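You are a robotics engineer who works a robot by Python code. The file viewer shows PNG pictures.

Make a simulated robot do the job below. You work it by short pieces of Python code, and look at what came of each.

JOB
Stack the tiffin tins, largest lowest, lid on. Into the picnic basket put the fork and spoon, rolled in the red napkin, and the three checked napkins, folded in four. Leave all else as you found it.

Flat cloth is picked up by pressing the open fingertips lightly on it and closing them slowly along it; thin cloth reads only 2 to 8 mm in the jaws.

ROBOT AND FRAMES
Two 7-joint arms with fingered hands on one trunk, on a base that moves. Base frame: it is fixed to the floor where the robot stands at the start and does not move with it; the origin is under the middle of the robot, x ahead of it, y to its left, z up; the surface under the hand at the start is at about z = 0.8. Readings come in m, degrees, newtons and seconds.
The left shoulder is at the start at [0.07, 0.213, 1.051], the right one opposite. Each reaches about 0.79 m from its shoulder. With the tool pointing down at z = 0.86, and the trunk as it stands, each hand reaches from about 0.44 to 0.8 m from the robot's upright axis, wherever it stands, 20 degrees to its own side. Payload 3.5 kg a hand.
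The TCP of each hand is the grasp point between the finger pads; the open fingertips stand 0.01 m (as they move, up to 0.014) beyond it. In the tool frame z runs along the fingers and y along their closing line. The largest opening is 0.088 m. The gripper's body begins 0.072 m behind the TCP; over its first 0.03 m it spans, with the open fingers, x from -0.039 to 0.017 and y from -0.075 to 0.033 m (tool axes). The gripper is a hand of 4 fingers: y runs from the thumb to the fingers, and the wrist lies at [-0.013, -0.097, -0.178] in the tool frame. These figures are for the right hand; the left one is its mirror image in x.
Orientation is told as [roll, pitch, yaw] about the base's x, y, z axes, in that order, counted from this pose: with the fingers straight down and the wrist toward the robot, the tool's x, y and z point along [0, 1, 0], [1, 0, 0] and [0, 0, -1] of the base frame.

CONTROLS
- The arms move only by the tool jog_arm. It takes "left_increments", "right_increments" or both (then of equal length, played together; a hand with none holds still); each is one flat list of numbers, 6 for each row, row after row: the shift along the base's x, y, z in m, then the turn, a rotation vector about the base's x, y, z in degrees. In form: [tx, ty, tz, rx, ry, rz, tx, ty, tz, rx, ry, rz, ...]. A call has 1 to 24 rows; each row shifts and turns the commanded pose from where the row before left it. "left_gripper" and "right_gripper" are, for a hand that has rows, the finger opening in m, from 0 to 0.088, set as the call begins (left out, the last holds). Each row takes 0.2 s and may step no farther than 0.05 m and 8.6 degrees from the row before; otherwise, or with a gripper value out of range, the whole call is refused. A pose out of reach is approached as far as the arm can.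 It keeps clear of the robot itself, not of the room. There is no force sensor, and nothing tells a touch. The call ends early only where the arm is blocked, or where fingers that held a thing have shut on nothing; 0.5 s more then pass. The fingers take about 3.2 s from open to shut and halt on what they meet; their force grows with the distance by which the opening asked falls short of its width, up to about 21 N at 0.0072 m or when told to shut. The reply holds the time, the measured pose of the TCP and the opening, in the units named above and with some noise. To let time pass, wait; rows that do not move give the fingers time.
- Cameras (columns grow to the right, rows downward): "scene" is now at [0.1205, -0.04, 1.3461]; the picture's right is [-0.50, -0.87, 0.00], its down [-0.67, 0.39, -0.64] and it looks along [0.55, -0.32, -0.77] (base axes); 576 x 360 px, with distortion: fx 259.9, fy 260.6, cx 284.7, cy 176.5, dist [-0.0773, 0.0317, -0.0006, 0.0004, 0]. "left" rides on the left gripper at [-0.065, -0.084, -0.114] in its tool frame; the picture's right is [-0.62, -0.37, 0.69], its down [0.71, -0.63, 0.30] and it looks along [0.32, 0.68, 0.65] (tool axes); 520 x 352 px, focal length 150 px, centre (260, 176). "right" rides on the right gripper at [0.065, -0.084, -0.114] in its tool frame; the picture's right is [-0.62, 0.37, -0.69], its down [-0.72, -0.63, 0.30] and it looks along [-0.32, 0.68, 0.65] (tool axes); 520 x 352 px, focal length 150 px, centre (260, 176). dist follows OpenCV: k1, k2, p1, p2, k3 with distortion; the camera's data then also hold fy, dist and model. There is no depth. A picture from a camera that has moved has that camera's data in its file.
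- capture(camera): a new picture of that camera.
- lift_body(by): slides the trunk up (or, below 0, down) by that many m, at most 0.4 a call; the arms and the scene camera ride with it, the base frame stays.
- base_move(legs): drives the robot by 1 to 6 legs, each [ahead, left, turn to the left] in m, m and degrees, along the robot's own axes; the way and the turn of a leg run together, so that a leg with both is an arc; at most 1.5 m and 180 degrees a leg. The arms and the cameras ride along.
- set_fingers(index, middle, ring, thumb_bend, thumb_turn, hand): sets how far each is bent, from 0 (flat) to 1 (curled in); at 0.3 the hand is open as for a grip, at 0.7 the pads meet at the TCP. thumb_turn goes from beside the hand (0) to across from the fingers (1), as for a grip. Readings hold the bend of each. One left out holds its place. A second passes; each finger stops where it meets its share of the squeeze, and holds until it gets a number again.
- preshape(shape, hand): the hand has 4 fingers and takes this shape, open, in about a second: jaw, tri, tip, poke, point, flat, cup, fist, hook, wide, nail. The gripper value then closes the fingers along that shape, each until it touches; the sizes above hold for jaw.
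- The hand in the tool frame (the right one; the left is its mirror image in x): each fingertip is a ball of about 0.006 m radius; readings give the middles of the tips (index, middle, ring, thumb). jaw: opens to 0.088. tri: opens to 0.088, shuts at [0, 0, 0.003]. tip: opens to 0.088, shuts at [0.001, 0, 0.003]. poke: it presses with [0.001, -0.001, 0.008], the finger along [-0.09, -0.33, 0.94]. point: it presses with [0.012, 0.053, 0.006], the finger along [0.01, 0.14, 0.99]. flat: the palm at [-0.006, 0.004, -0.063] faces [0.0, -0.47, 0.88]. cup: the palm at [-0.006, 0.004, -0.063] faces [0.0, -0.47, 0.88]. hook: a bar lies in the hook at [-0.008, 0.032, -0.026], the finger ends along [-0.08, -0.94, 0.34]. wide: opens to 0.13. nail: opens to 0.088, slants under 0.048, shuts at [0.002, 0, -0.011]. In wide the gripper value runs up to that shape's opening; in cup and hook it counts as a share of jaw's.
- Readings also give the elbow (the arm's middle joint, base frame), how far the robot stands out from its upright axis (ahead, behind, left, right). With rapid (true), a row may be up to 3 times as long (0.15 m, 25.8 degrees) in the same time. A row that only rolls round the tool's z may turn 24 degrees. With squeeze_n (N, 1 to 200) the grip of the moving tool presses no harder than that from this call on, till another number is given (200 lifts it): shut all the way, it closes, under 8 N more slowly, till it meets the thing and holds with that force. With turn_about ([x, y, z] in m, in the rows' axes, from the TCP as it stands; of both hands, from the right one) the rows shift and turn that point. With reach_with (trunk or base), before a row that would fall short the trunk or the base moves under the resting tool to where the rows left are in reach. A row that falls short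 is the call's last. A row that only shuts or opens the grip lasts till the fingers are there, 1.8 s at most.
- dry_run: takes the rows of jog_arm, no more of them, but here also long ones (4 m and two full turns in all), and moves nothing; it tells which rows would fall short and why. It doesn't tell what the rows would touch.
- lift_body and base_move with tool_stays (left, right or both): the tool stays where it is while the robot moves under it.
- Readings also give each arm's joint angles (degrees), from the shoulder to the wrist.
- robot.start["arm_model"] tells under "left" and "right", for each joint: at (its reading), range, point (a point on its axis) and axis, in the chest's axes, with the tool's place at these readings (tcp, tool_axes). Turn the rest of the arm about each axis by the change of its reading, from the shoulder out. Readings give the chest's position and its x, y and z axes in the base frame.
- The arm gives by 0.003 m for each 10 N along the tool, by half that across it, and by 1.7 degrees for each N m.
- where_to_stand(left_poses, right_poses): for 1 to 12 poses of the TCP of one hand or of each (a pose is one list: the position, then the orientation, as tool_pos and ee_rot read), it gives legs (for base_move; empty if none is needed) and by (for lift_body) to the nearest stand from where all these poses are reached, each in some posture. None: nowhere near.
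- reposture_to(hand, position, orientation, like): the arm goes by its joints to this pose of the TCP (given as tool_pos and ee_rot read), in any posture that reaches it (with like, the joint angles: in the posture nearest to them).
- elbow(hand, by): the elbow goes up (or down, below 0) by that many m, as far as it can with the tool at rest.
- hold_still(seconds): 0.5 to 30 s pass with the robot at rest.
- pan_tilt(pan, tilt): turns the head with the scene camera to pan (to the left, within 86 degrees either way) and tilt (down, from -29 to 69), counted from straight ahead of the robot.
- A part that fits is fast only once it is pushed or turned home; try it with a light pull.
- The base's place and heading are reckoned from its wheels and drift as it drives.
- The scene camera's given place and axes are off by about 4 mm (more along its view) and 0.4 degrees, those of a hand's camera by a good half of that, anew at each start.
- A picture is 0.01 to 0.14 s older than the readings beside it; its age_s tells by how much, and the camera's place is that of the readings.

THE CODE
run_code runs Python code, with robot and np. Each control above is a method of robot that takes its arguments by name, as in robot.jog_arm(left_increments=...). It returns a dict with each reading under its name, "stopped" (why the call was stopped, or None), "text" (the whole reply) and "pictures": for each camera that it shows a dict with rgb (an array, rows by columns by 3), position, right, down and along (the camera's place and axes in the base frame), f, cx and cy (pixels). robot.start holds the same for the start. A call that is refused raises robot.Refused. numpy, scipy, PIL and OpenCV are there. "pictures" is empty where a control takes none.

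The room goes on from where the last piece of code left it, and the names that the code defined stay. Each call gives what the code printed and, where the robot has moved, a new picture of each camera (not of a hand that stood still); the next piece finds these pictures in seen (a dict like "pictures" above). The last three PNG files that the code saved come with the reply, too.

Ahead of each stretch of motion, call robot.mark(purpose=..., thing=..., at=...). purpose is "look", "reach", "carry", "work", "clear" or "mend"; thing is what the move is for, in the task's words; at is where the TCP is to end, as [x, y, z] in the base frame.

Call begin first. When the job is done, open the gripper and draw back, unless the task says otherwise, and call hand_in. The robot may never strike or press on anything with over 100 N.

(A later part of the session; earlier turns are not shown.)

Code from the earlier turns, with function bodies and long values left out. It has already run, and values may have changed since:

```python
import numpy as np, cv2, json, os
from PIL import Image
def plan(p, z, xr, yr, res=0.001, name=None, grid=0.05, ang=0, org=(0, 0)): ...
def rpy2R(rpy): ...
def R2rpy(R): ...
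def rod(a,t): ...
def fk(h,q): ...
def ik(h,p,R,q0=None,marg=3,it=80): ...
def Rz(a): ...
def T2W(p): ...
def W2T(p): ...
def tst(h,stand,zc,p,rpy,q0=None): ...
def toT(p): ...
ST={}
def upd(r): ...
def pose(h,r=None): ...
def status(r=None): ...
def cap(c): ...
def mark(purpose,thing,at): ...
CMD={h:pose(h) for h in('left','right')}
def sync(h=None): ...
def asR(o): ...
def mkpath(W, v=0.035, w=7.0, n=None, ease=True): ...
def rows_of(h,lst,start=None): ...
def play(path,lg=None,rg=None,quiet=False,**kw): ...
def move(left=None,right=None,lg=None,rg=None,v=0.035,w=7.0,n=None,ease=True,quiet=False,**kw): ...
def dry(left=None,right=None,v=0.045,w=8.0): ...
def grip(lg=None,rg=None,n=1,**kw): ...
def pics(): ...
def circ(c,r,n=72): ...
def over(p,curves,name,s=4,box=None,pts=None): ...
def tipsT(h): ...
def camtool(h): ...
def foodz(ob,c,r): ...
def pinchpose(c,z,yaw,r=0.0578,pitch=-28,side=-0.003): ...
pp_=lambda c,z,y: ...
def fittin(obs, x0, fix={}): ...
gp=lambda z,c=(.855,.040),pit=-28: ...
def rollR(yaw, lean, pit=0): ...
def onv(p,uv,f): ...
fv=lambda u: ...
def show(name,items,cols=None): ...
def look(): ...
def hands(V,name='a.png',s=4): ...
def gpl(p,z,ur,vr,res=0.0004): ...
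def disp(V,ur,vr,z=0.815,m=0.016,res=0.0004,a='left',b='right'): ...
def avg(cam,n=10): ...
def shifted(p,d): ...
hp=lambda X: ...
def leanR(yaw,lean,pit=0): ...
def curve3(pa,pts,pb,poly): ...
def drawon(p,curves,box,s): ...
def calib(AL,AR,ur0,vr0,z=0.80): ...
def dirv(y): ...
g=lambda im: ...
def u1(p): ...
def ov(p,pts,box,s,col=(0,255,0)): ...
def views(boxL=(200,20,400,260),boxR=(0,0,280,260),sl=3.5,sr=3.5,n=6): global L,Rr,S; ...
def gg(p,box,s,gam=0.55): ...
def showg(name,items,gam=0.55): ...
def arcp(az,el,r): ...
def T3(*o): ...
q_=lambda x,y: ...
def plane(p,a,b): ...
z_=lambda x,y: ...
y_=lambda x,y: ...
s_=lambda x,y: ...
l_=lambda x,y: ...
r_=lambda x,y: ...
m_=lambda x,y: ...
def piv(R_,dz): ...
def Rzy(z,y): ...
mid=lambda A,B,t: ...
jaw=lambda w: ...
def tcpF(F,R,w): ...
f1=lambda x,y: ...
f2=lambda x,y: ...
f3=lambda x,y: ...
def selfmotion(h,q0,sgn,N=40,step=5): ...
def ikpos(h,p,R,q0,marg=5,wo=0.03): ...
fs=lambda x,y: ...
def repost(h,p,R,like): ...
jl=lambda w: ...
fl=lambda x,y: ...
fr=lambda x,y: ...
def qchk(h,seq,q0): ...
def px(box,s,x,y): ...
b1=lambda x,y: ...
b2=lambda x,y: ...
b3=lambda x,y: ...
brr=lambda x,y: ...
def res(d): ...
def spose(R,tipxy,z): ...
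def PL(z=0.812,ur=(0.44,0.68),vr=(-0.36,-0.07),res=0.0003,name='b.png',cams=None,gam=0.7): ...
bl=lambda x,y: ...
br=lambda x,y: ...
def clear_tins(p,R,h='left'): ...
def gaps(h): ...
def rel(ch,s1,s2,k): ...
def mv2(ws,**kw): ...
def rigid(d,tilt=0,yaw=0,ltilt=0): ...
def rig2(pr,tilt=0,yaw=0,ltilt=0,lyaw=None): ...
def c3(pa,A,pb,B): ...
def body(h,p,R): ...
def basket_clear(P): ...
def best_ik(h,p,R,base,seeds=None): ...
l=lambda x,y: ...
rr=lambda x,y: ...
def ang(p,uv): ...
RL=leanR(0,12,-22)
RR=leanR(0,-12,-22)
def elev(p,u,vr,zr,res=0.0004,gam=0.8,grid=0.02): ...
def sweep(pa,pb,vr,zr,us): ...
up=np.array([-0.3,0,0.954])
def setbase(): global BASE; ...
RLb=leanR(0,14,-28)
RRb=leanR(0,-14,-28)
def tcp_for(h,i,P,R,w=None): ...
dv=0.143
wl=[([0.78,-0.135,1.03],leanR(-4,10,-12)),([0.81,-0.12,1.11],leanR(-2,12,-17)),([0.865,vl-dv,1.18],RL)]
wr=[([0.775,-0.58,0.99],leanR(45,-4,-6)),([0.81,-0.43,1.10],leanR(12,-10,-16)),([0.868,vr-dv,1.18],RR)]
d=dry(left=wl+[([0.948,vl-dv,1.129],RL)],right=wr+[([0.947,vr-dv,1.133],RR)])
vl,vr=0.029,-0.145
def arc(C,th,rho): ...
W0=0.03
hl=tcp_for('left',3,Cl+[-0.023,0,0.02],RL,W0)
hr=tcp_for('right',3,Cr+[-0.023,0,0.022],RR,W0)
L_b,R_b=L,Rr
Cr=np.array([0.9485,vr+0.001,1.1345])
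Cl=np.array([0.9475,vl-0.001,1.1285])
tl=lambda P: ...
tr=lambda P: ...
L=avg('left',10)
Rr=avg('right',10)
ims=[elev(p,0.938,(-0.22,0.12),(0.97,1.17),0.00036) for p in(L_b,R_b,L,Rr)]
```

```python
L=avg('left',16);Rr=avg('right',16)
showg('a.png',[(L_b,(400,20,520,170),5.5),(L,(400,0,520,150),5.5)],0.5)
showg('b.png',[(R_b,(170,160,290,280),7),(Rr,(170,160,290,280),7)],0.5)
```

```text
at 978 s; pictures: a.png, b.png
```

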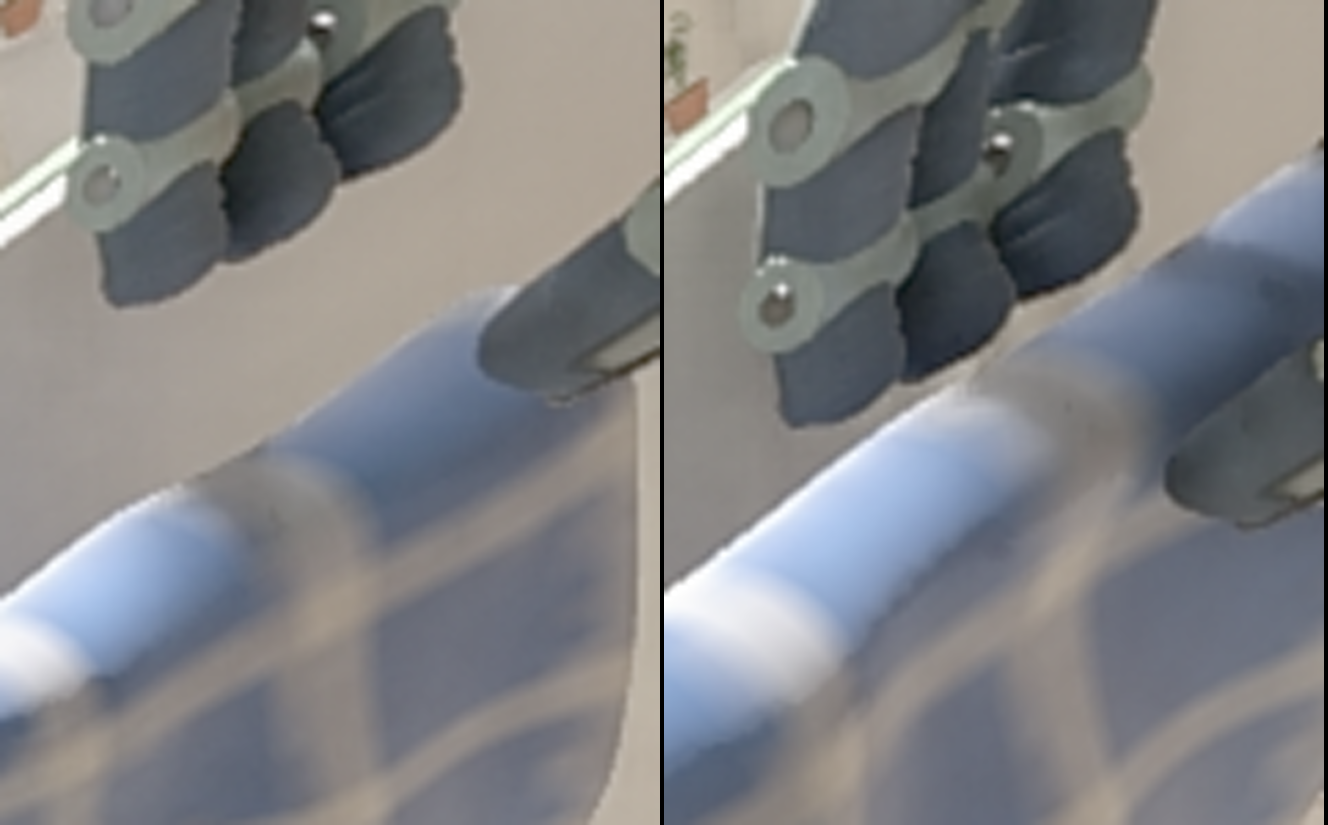

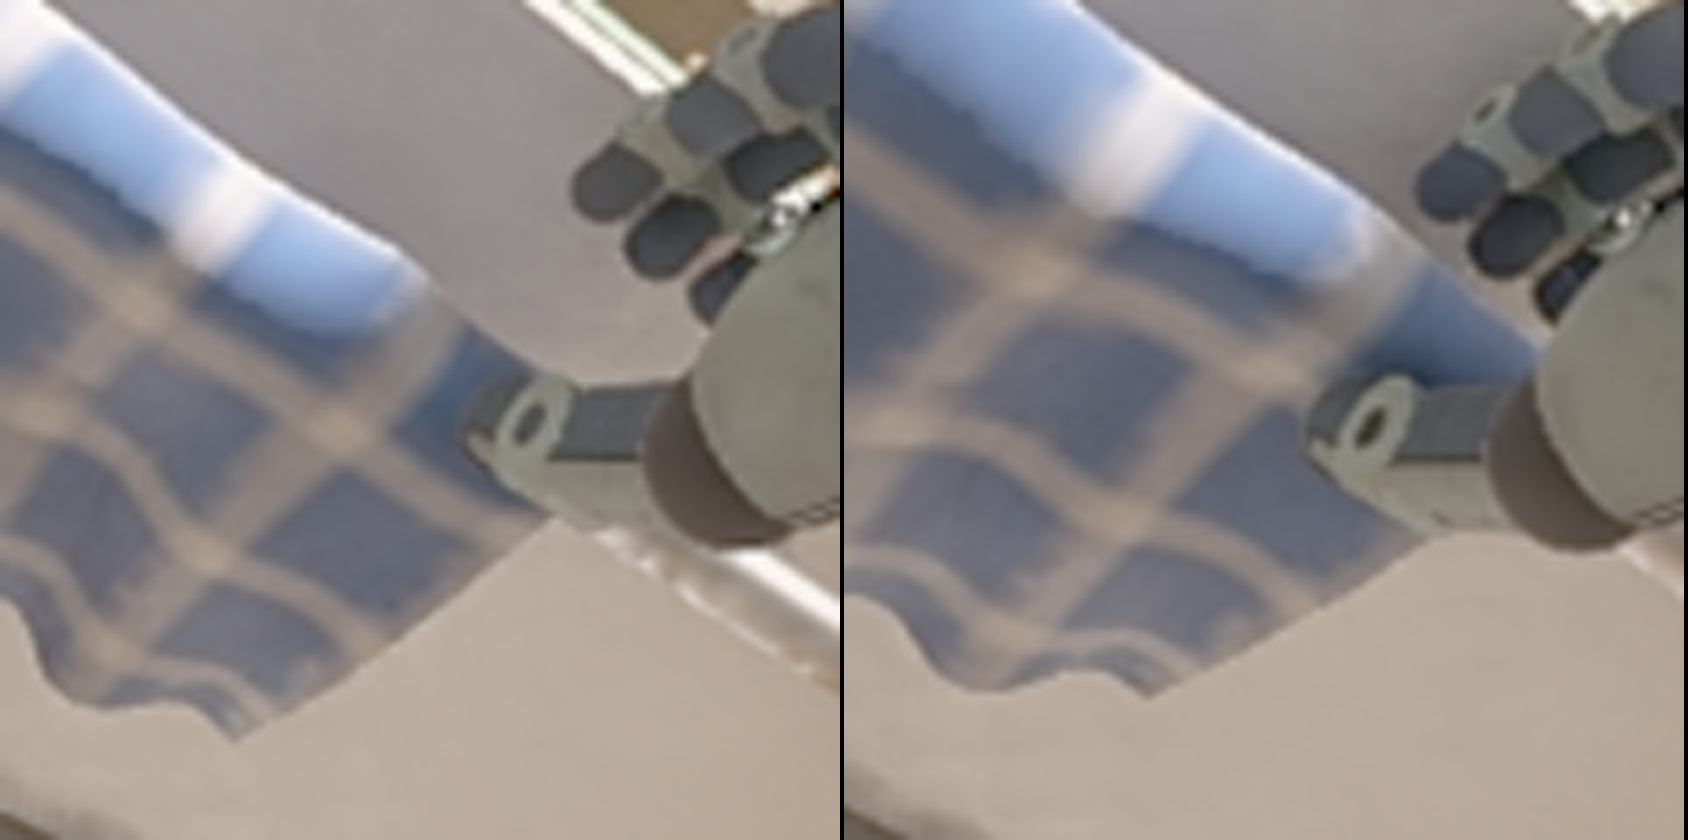

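```python
Cr2=Cr+[0.003,0,0]
mark('mend','blue checked napkin',tr(arc(Cr2,-33,0.0128))[0])
move(right=[tr(arc(Cr,-15,0.019)),tr(arc(Cr,35,0.02)),tr(arc(Cr2,40,0.0128))],n=5,ease=False)
print(tipsT('right').round(4)[3],arc(Cr2,40,0.0128))
move(right=[tr(arc(Cr2,t,0.0128)) for t in(15,-10,-33)],n=5,ease=False)
print(tipsT('right').round(4)[3],arc(Cr2,-33,0.0128))
L=avg('left',12);Rr=avg('right',12)
showg('a.png',[(L,(300,0,520,220),4.2),(Rr,(60,60,290,280),4.2)],0.55)
```

```text
right rows 5 at [ 0.9606 -0.1474  1.155 ] [ 12.8 -21.2  -4.7] w 0.029 err [-0.8 -1.4  1.2] 0.3 t 979.7
[ 0.94   -0.1455  1.1442] [ 0.9417 -0.144   1.1427]
right rows 5 at [ 0.9594 -0.1468  1.1372] [ 12.8 -21.   -4.6] w 0.0297 err [-1.9 -0.9 -1.3] 0.5 t 981.2
[ 0.9382 -0.1443  1.1256] [ 0.9408 -0.144   1.1275]
at 981 s; pictures: scene, right, a.png
```

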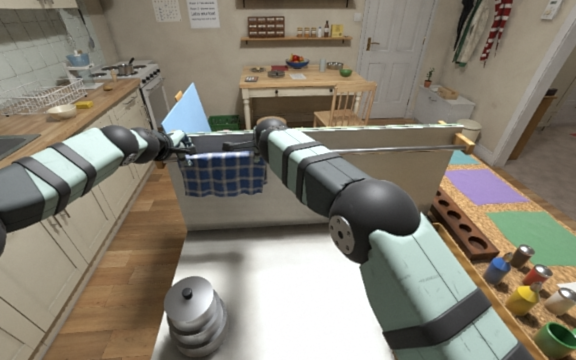

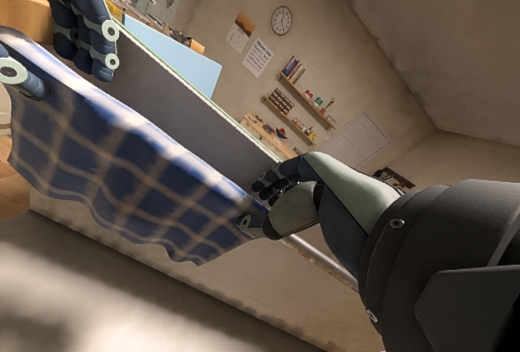

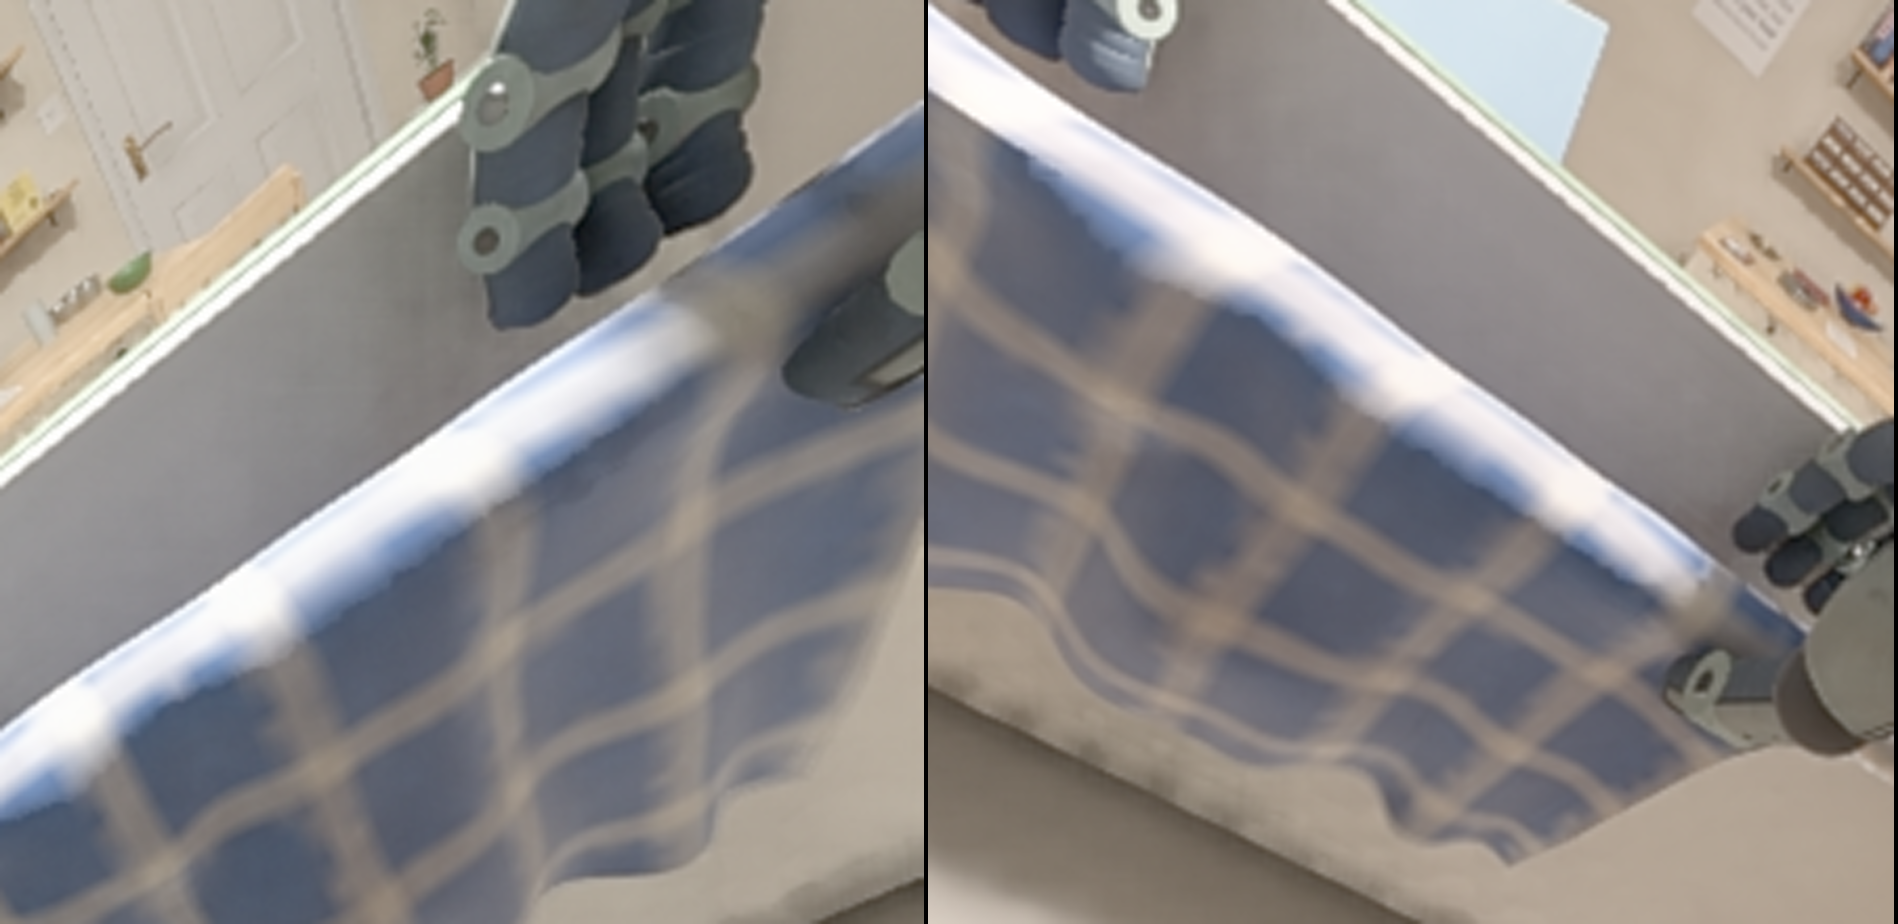

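```python
pl=np.array([0.948,CMD['left'][0][1],1.1288]);pr=np.array([0.9505,CMD['right'][0][1],1.136])
mark('work','blue checked napkin',pl)
move(left=[(pl,RL)],right=[(pr,RR)],lg=0.004,rg=0.004,squeeze_n=5,n=4,ease=False)
for h in('left','right'): print(h,tipsT(h).round(4).tolist(),gaps(h)[0])
L=avg('left',8);Rr=avg('right',8)
showg('a.png',[(L,(200,0,520,290),3),(Rr,(0,0,320,290),3)],0.6)
```

```text
left rows 4 at [0.9506 0.0293 1.1304] [-13.  -21.8   4.9] w 0.0059 err [ 2.6 -0.8  1.6] 0.3 t 982.7
right rows 4 at [ 0.9522 -0.1475  1.1374] [ 12.8 -21.4  -4.7] w 0.0126 err [ 1.7 -1.6  1.4] 0.2 t 982.7
left [[0.9636, 0.0239, 1.1324], [0.9645, 0.0388, 1.1286], [0.9639, 0.0537, 1.13], [0.9375, 0.0285, 1.1213]] [0.0167 0.0178 0.0255]
right [[0.9625, -0.1429, 1.1379], [0.9636, -0.1579, 1.1368], [0.9639, -0.1704, 1.1354], [0.936, -0.1451, 1.1282]] [0.0163 0.0197 0.0264]
at 983 s; pictures: scene, right, left, a.png
```

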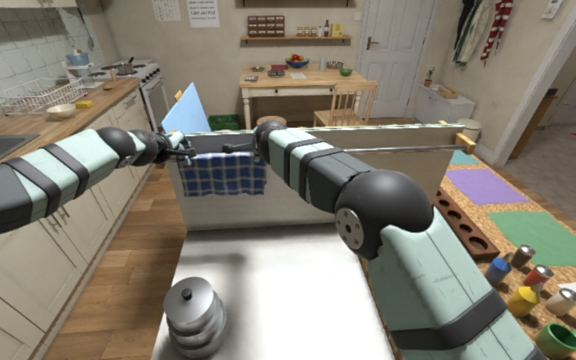

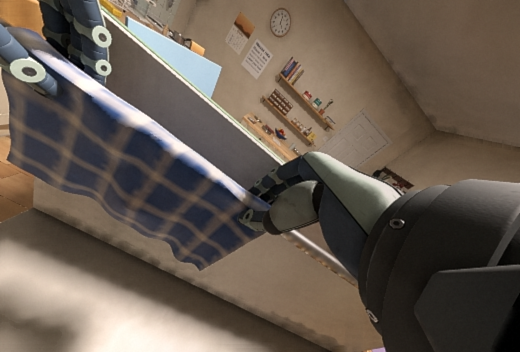

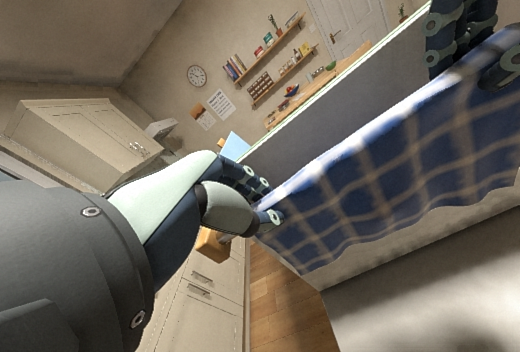

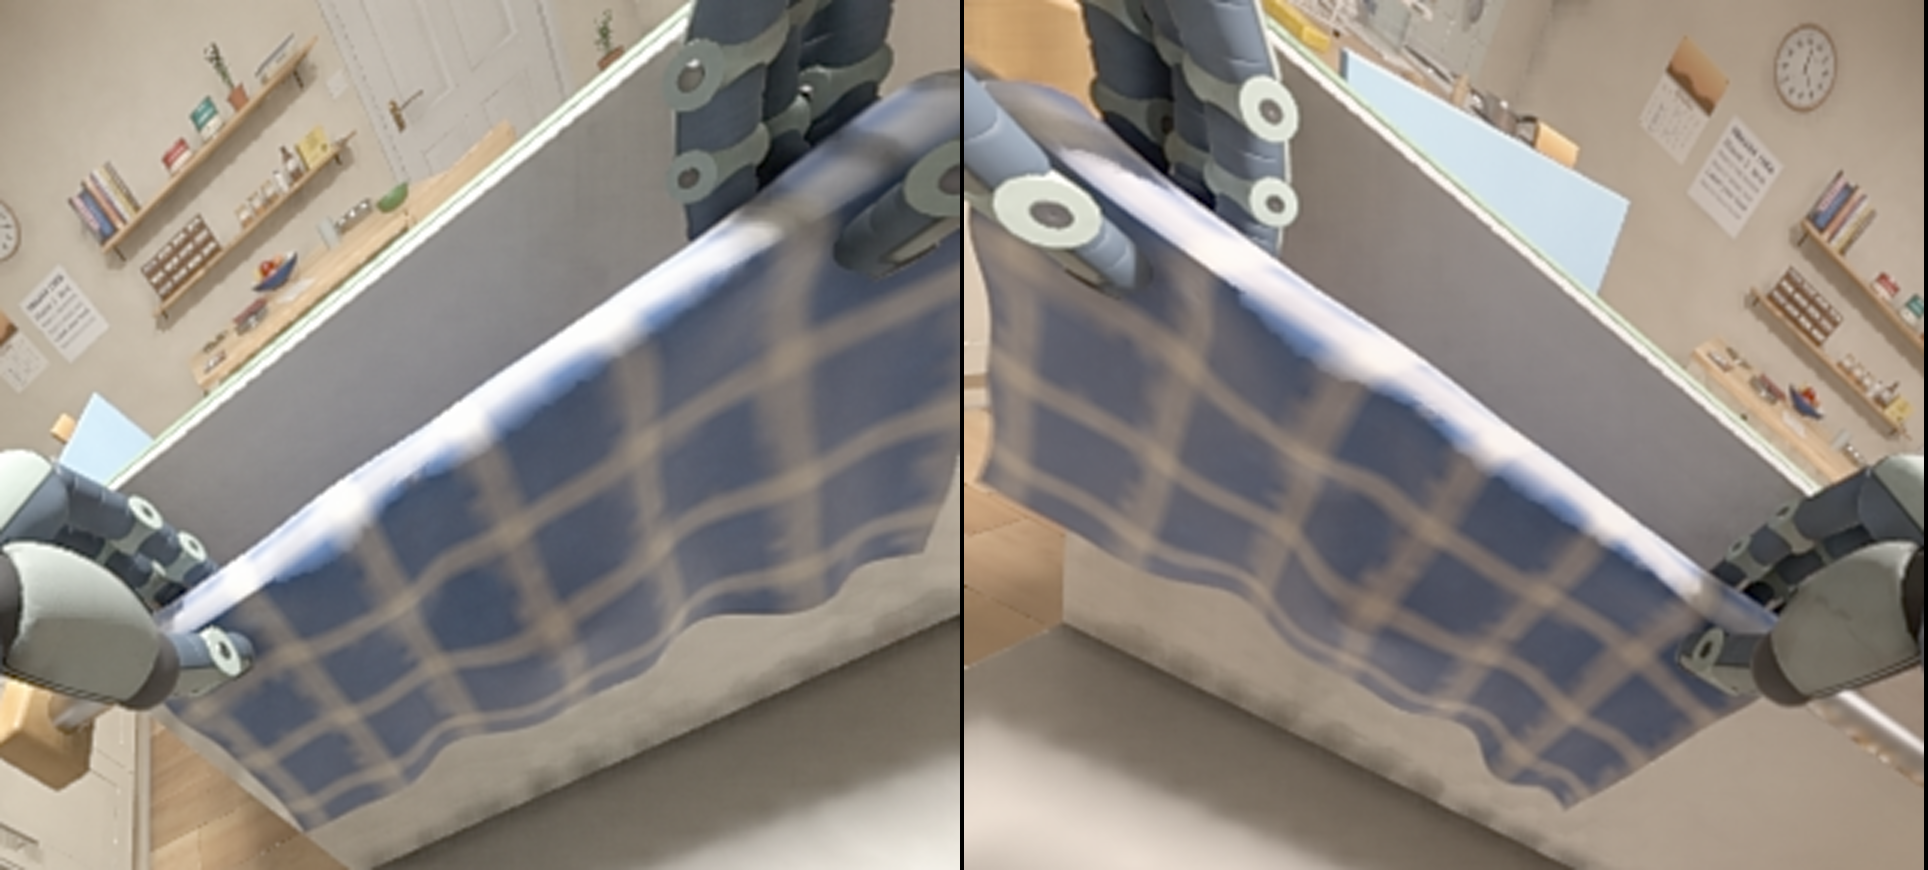

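```python
pl2=np.array([0.9495,pl[1],1.129])+0.022*up;pr2=np.array([0.949,pr[1],1.135])+0.020*up
move(left=[(pl2,RL)],right=[(pr2,RR)],n=10,ease=False)
for h in('left','right'): print(h,tipsT(h).round(4).tolist(),gaps(h)[0])
L=avg('left',8);Rr=avg('right',8)
showg('a.png',[(L,(200,0,520,290),3),(Rr,(0,0,320,290),3)],0.6)
```

```text
left rows 10 at [0.9437 0.0298 1.1498] [-12.9 -21.6   4.9] w 0.0056 err [ 0.8 -0.4 -0.2] 0.1 t 989.0
right rows 10 at [ 0.9428 -0.1479  1.1547] [ 12.8 -21.2  -4.7] w 0.0053 err [-0.2 -2.   0.6] 0.3 t 989.0
left [[0.9511, 0.0248, 1.1505], [0.9507, 0.0383, 1.1471], [0.9504, 0.0523, 1.1485], [0.9373, 0.0292, 1.146]] [0.0032 0.0042 0.0147]
right [[0.9474, -0.1424, 1.1541], [0.9494, -0.1564, 1.1527], [0.9503, -0.1708, 1.1532], [0.9356, -0.1467, 1.1504]] [0.0011 0.005  0.0164]
at 989 s; pictures: scene, right, left, a.png
```

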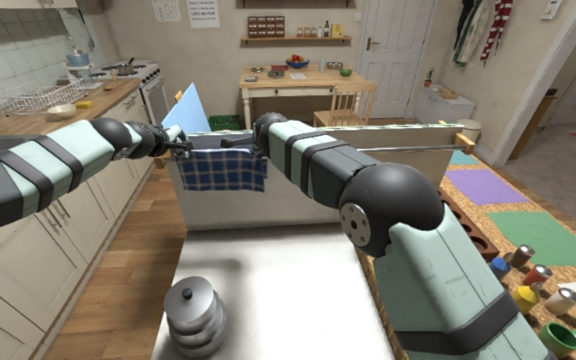

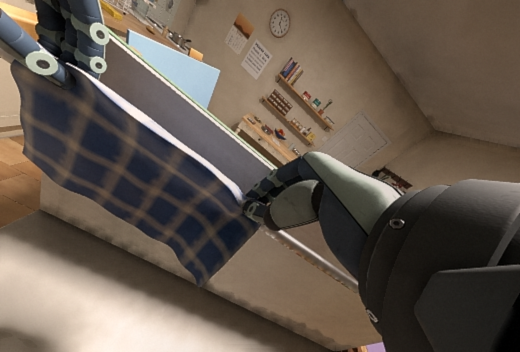

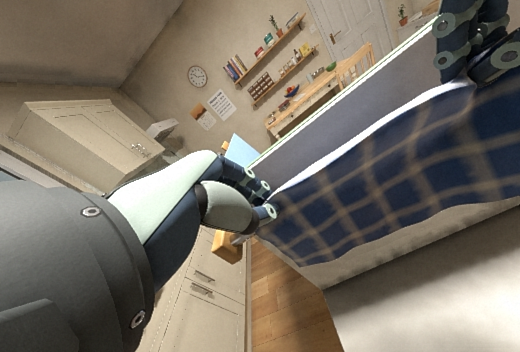

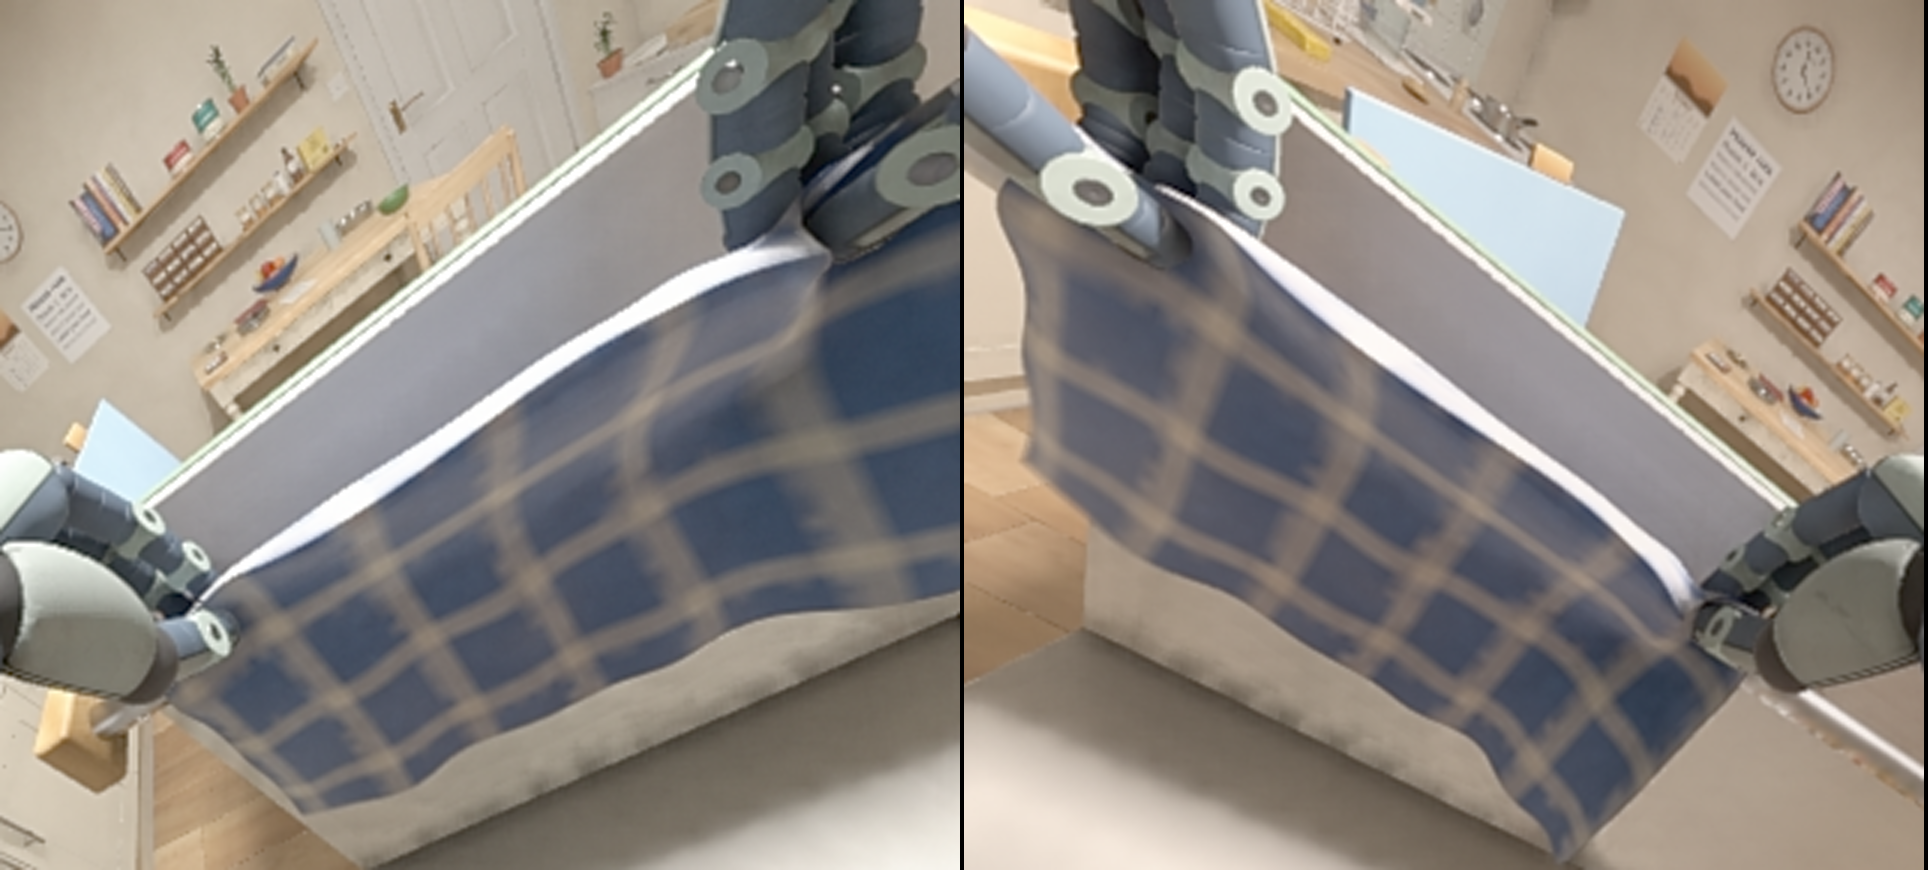

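```python
vl,vr=pl[1],pr[1]
wl=[([0.936,vl,1.19],RL),([0.897,vl,1.215],RL),([0.81,vl-0.015,1.18],RL)]
wr=[([0.936,vr,1.193],RR),([0.898,vr,1.217],RR),([0.813,vr-0.015,1.182],RR)]
qchk('left',wl,ST['left_joint angles']);qchk('right',wr,ST['right_joint angles'])
d=dry(left=wl,right=wr)
if 'every row' in d['text']:
    mark('carry','blue checked napkin',[0.70,-0.185,0.825])
    move(left=wl,right=wr,v=0.02)
    L=avg('left',4);Rr=avg('right',4)
    showg('a.png',[(L,(200,20,520,320),3),(Rr,(0,20,320,320),3)],0.6)
    print(gaps('left')[0],gaps('right')[0])
```

```text
[129.  22.  47.  60.  32.  -9. -30.] 0.0001 [0.5  0.14 1.33]
[136.  27.  48.  72.  36.  -6. -29.] 0.0001 [0.47 0.16 1.35]
[145.  37.  48. 102.  41.   9. -19.] 0.0001 [0.43 0.21 1.36]
[129. -17.  17.  45.  17. -22.  14.] 0.0002 [ 0.5  -0.28  1.33]
[140. -15.  21.  59.  18. -19.  15.] 0.0 [ 0.47 -0.29  1.37]
[155. -10.  27.  92.  20.  -2.  22.] 0.0002 [ 0.41 -0.31  1.42]
every row is in reach
left fingertips at the last pose, as now bent (base frame): [[0.806, -0.135, 1.181], [0.807, -0.122, 1.178], [0.807, -0.107, 1.177], [0.792, -0.129, 1.175]]
right fingertips at the last pose, as now bent (base frame): [[0.776, -0.299, 1.181], [0.774, -0.313, 1.179], [0.774, -0.327, 1.181], [0.763, -0.301, 1.177]]
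left rows 11 at [0.8104 0.0149 1.181 ] [-13.  -21.4   5.1] w 0.0038 err [ 0.4 -0.2  1. ] 0.3 t 995.8
right rows 11 at [ 0.8121 -0.1621  1.1832] [ 12.9 -21.4  -4.8] w 0.001 err [-0.9 -1.2  1.2] 0.1 t 995.8
[0.004  0.0051 0.0139] [0.0015 0.005  0.0169]
at 996 s; pictures: scene, right, left, a.png
```

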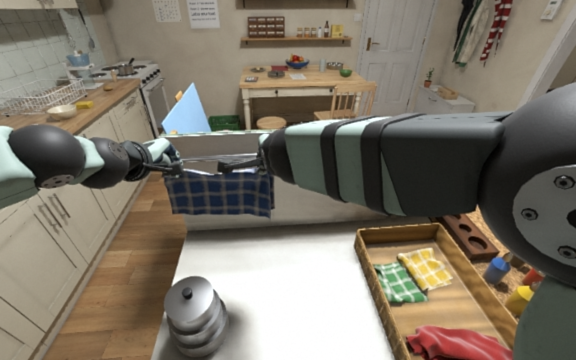

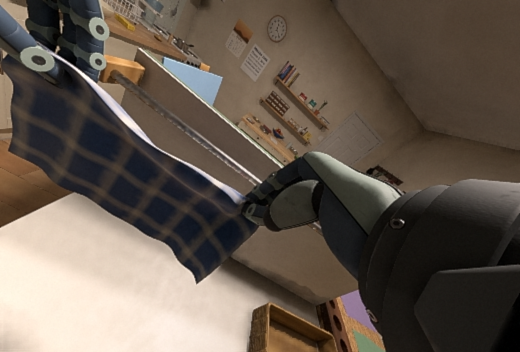

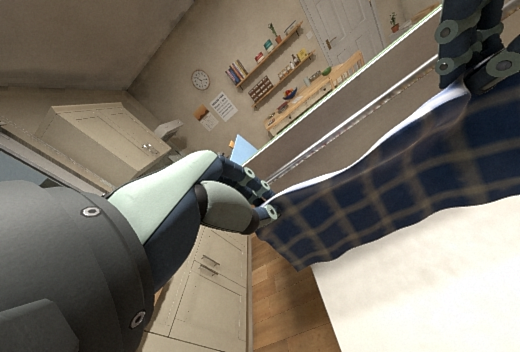

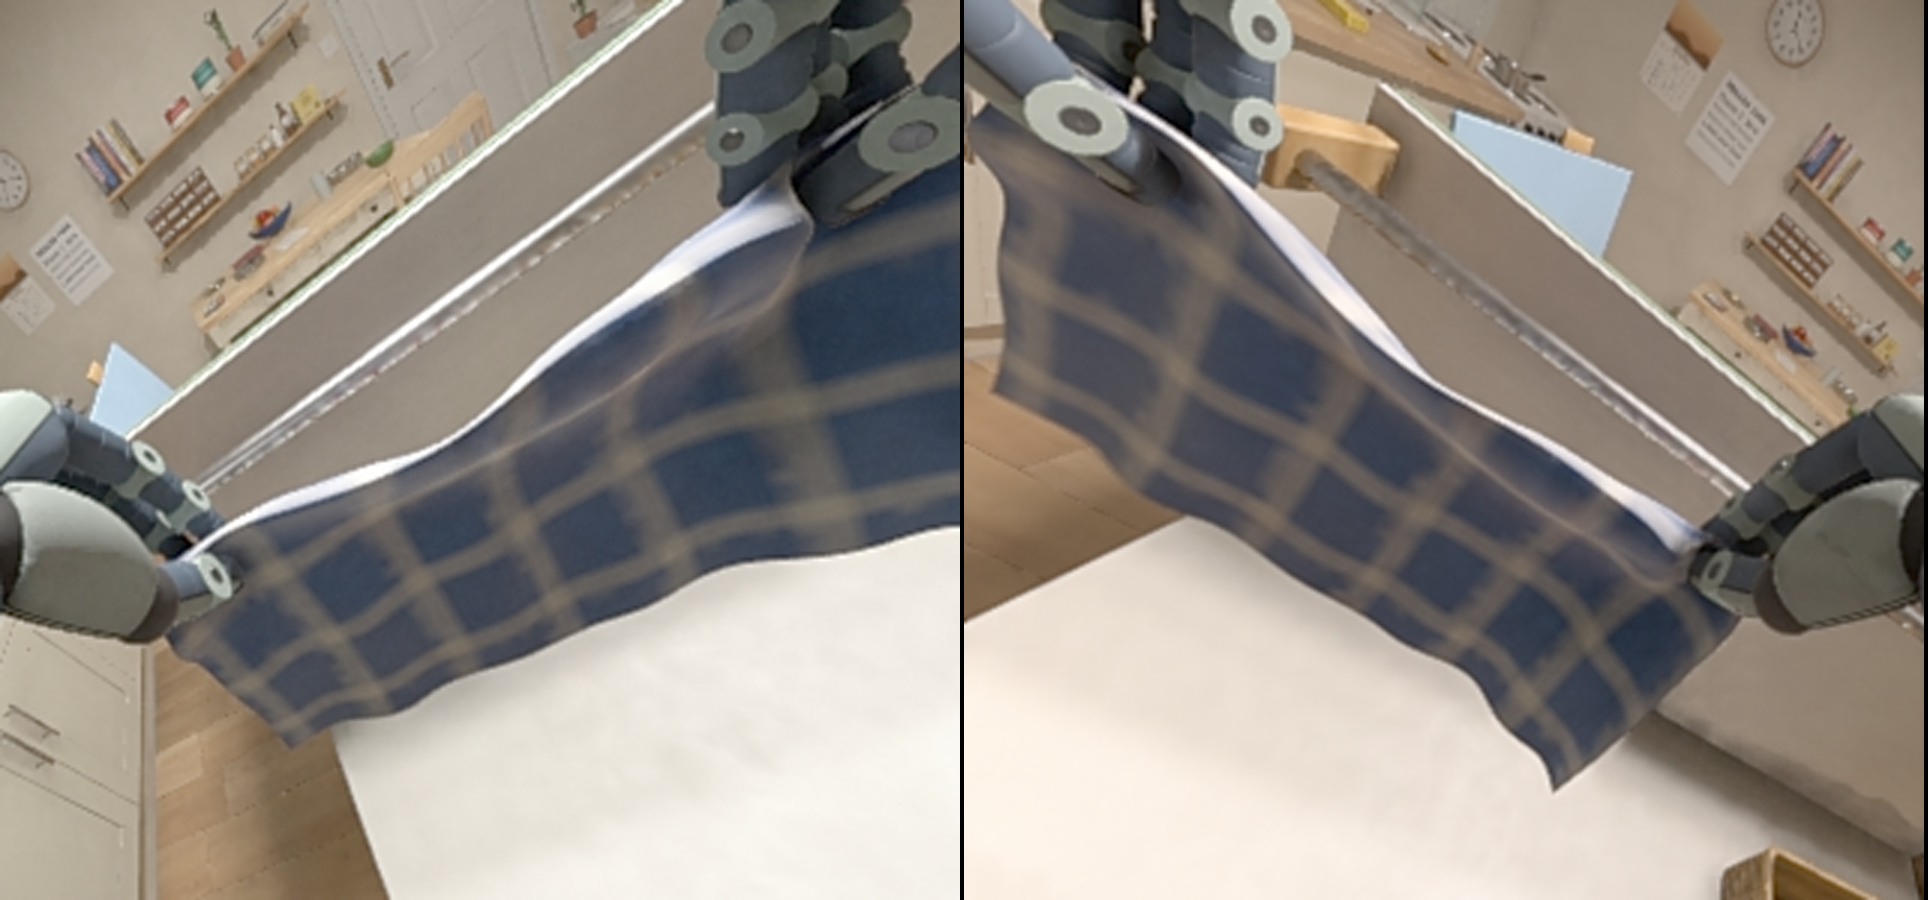

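```python
r=upd(robot.base_move(legs=[[-0.003,-0.142,0]]));print(r['stopped']);sync();setbase();status()
gapv=CMD['left'][0][1]-CMD['right'][0][1];print(gapv)
vl2=-0.183;vr2=vl2-0.176
wl=[([0.82,vl2+0.012,1.04],RL),([0.845,vl2,0.958],RLb)]
wr=[([0.823,vr2+0.012,1.04],RR),([0.848,vr2,0.958],RRb)]
qchk('left',wl,ST['left_joint angles']);qchk('right',wr,ST['right_joint angles'])
for p,R in wl: print(clear_tins(np.array(p),R))
move(left=wl,right=wr,v=0.04)
L=avg('left',6);Rr=avg('right',6);S=avg('scene',8)
showg('a.png',[(L,(200,20,520,320),3),(Rr,(0,20,320,320),3)],0.6)
showg('b.png',[(S,(180,220,340,330),8)],0.7)
```

```text
None
t 998.2 stopped None base [ 0.2012 -0.3063] -0.3 zc 1.1684
  left [ 0.807  -0.1287  1.1807] [-13.  -21.4   4.9] w 0.0038 jaw q [146.1, 37.9, 48.8, 103.7, 42.7, 9.3, -18.2] elb [0.42 0.07 1.36]
  right [ 0.8087 -0.3054  1.1835] [ 12.9 -21.4  -4.9] w 0.001 jaw q [156.5, -8.9, 28.7, 94.0, 21.2, -2.0, 21.4] elb [ 0.41 -0.46  1.42]
0.17670629169573351
[127.  31.  45. 106.  31.  29. -16.] 0.0001 [0.49 0.04 1.31]
[113.  27.  41.  99.  14.  43. -22.] 0.0 [0.53 0.02 1.25]
[139.  -8.  21. 101.  17.  21.  21.] 0.0001 [ 0.48 -0.47  1.37]
[123. -10.  16.  95.  16.  37.  22.] 0.0 [ 0.53 -0.46  1.31]
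[0.147 0.162 0.183 0.225]
[0.113 0.102 0.105 0.188]
left rows 7 at [ 0.8446 -0.1821  0.9578] [-15.8 -27.3   7.4] w 0.0038 err [-0.4  0.9 -0.2] 0.2 t 1000.1
right rows 7 at [ 0.8474 -0.3584  0.9582] [ 15.9 -27.1  -7.1] w 0.001 err [-0.6  0.6  0.2] 0.3 t 1000.1
at 1000 s; pictures: scene, right, left, a.png, b.png
```

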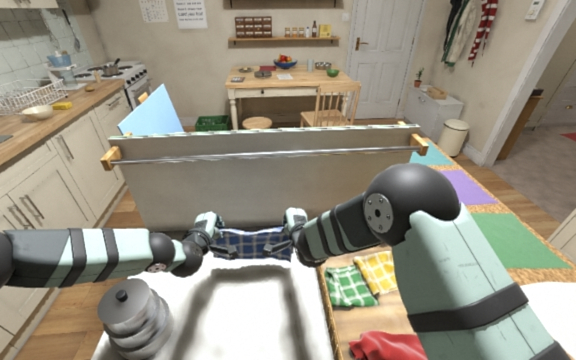

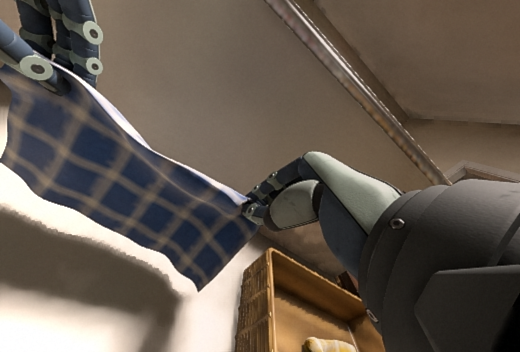

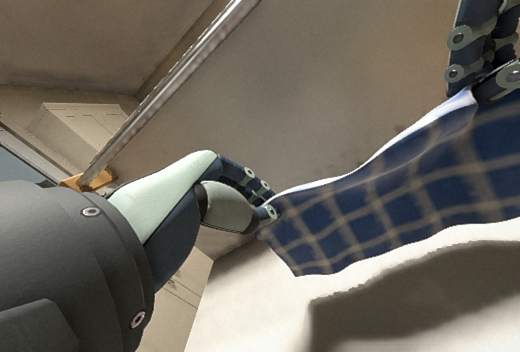

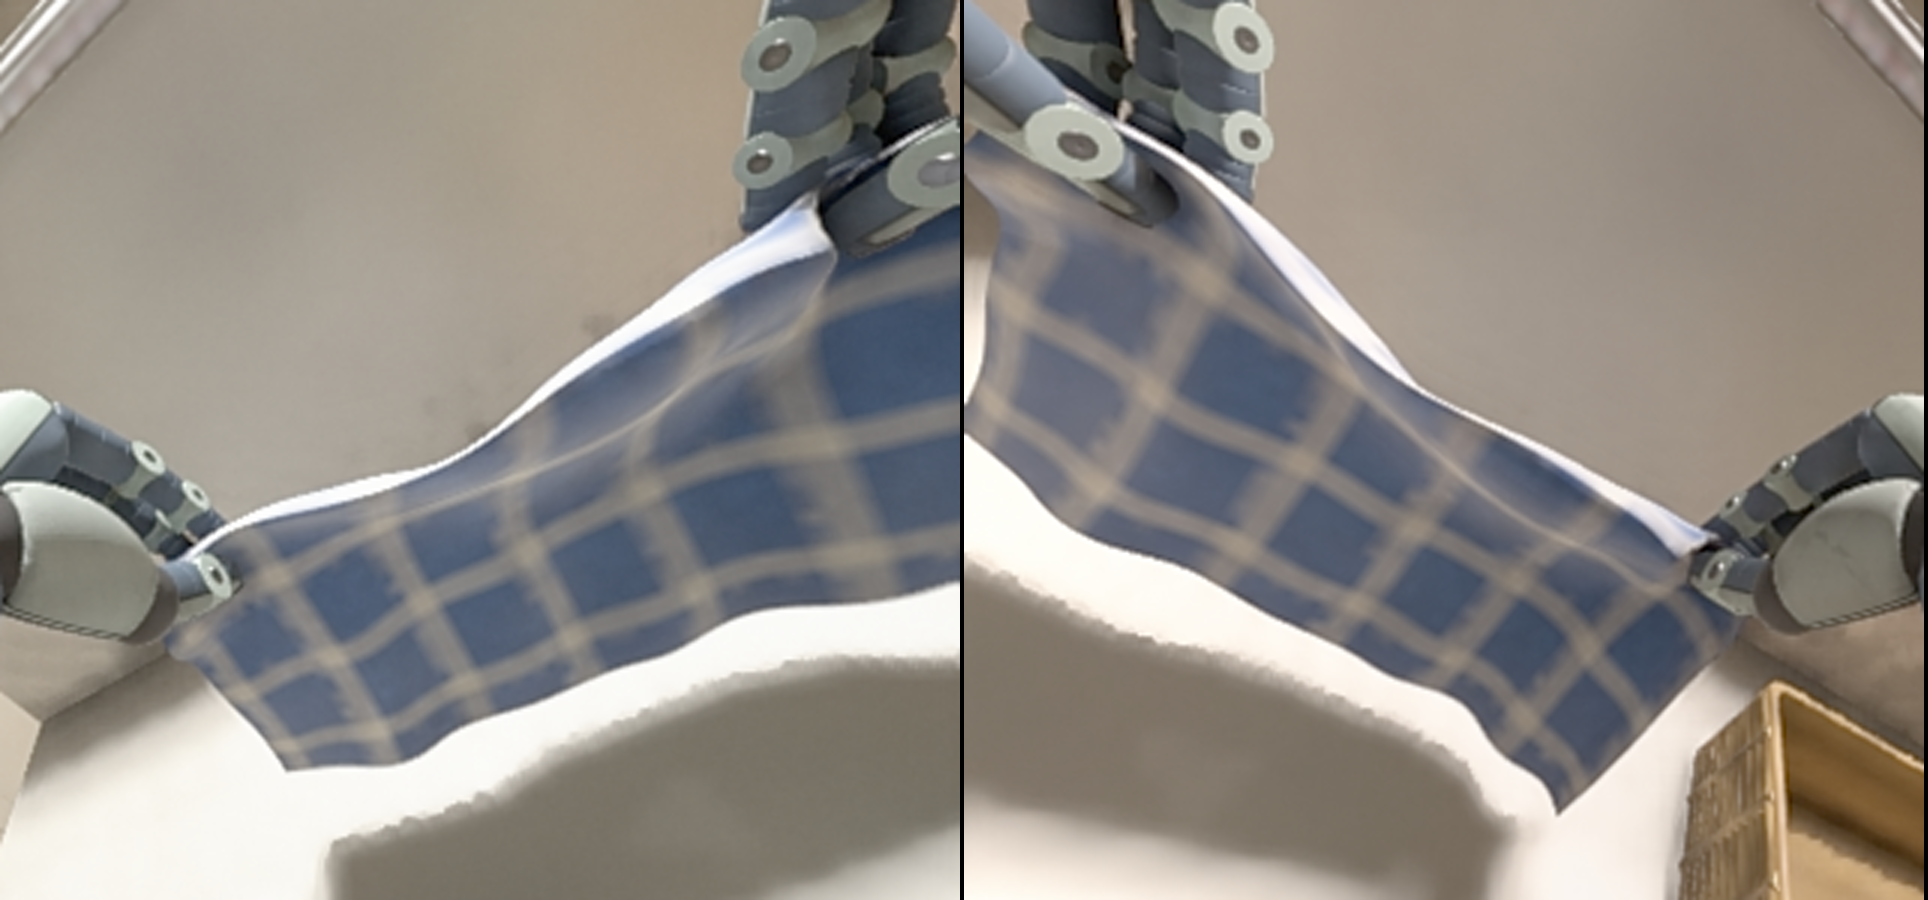

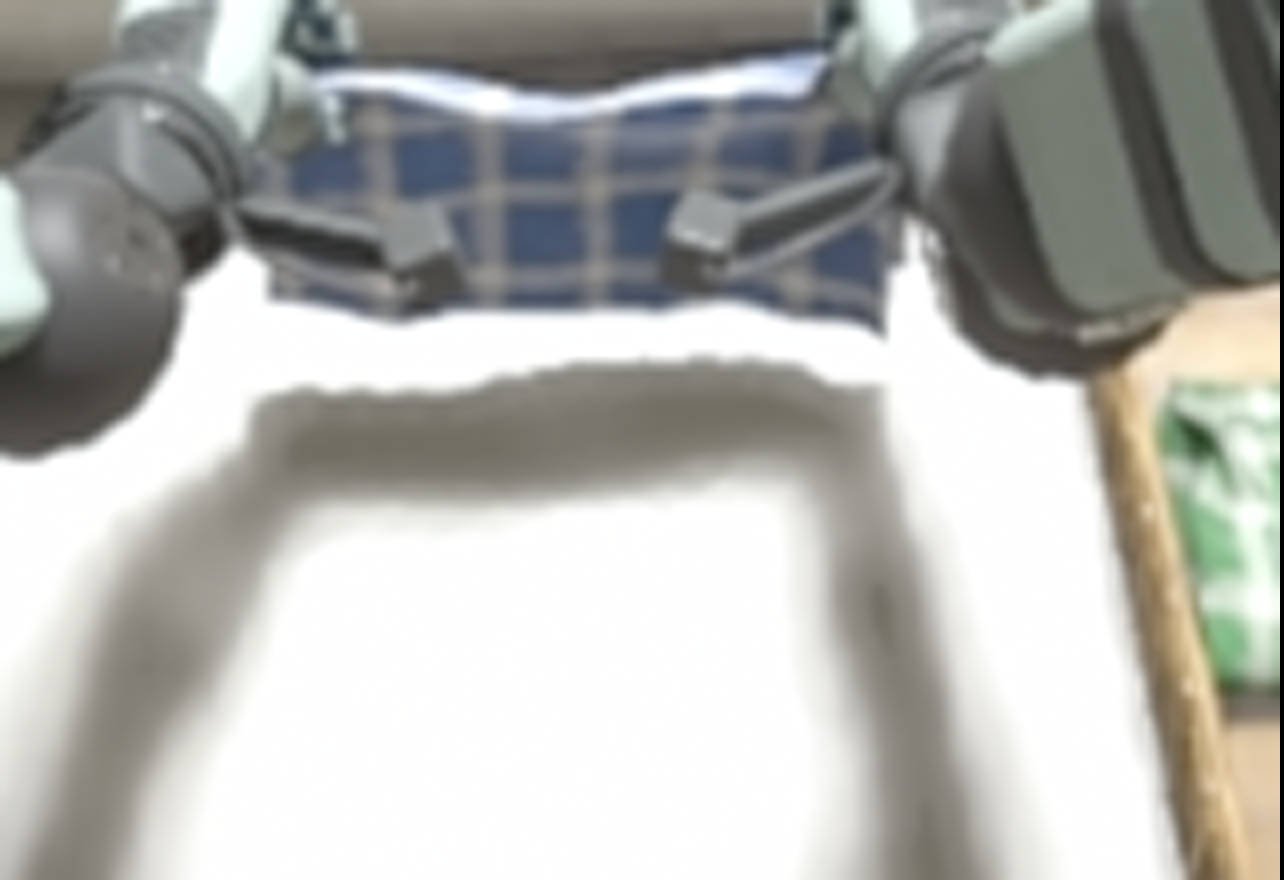

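```python
vl2,vr2=-0.181,-0.3605
wl=[([0.775,vl2,0.875],RLb),([0.727,vl2,0.834],RLb),([0.702,vl2,0.825],RLb)]
wr=[([0.778,vr2,0.875],RRb),([0.730,vr2,0.834],RRb),([0.705,vr2,0.825],RRb)]
move(left=wl,right=wr,v=0.018)
L=avg('left',6);Rr=avg('right',6);S=avg('scene',12)
showg('a.png',[(L,(200,20,520,320),3),(Rr,(0,20,320,320),3)],0.7)
im=plan(u1(S),0.806,(0.62,0.90),(-0.46,-0.10),0.0004,'b.png',grid=0.04)
```

```text
left rows 13 at [ 0.7018 -0.1807  0.8249] [-15.8 -27.3   7.6] w 0.0038 err [-0.2  0.3 -0.1] 0.3 t 1003.9
right rows 13 at [ 0.706  -0.3608  0.8254] [ 15.9 -27.   -7.5] w 0.001 err [ 1.  -0.3  0.4] 0.2 t 1003.9
at 1004 s; pictures: scene, right, left, a.png, b.png
```

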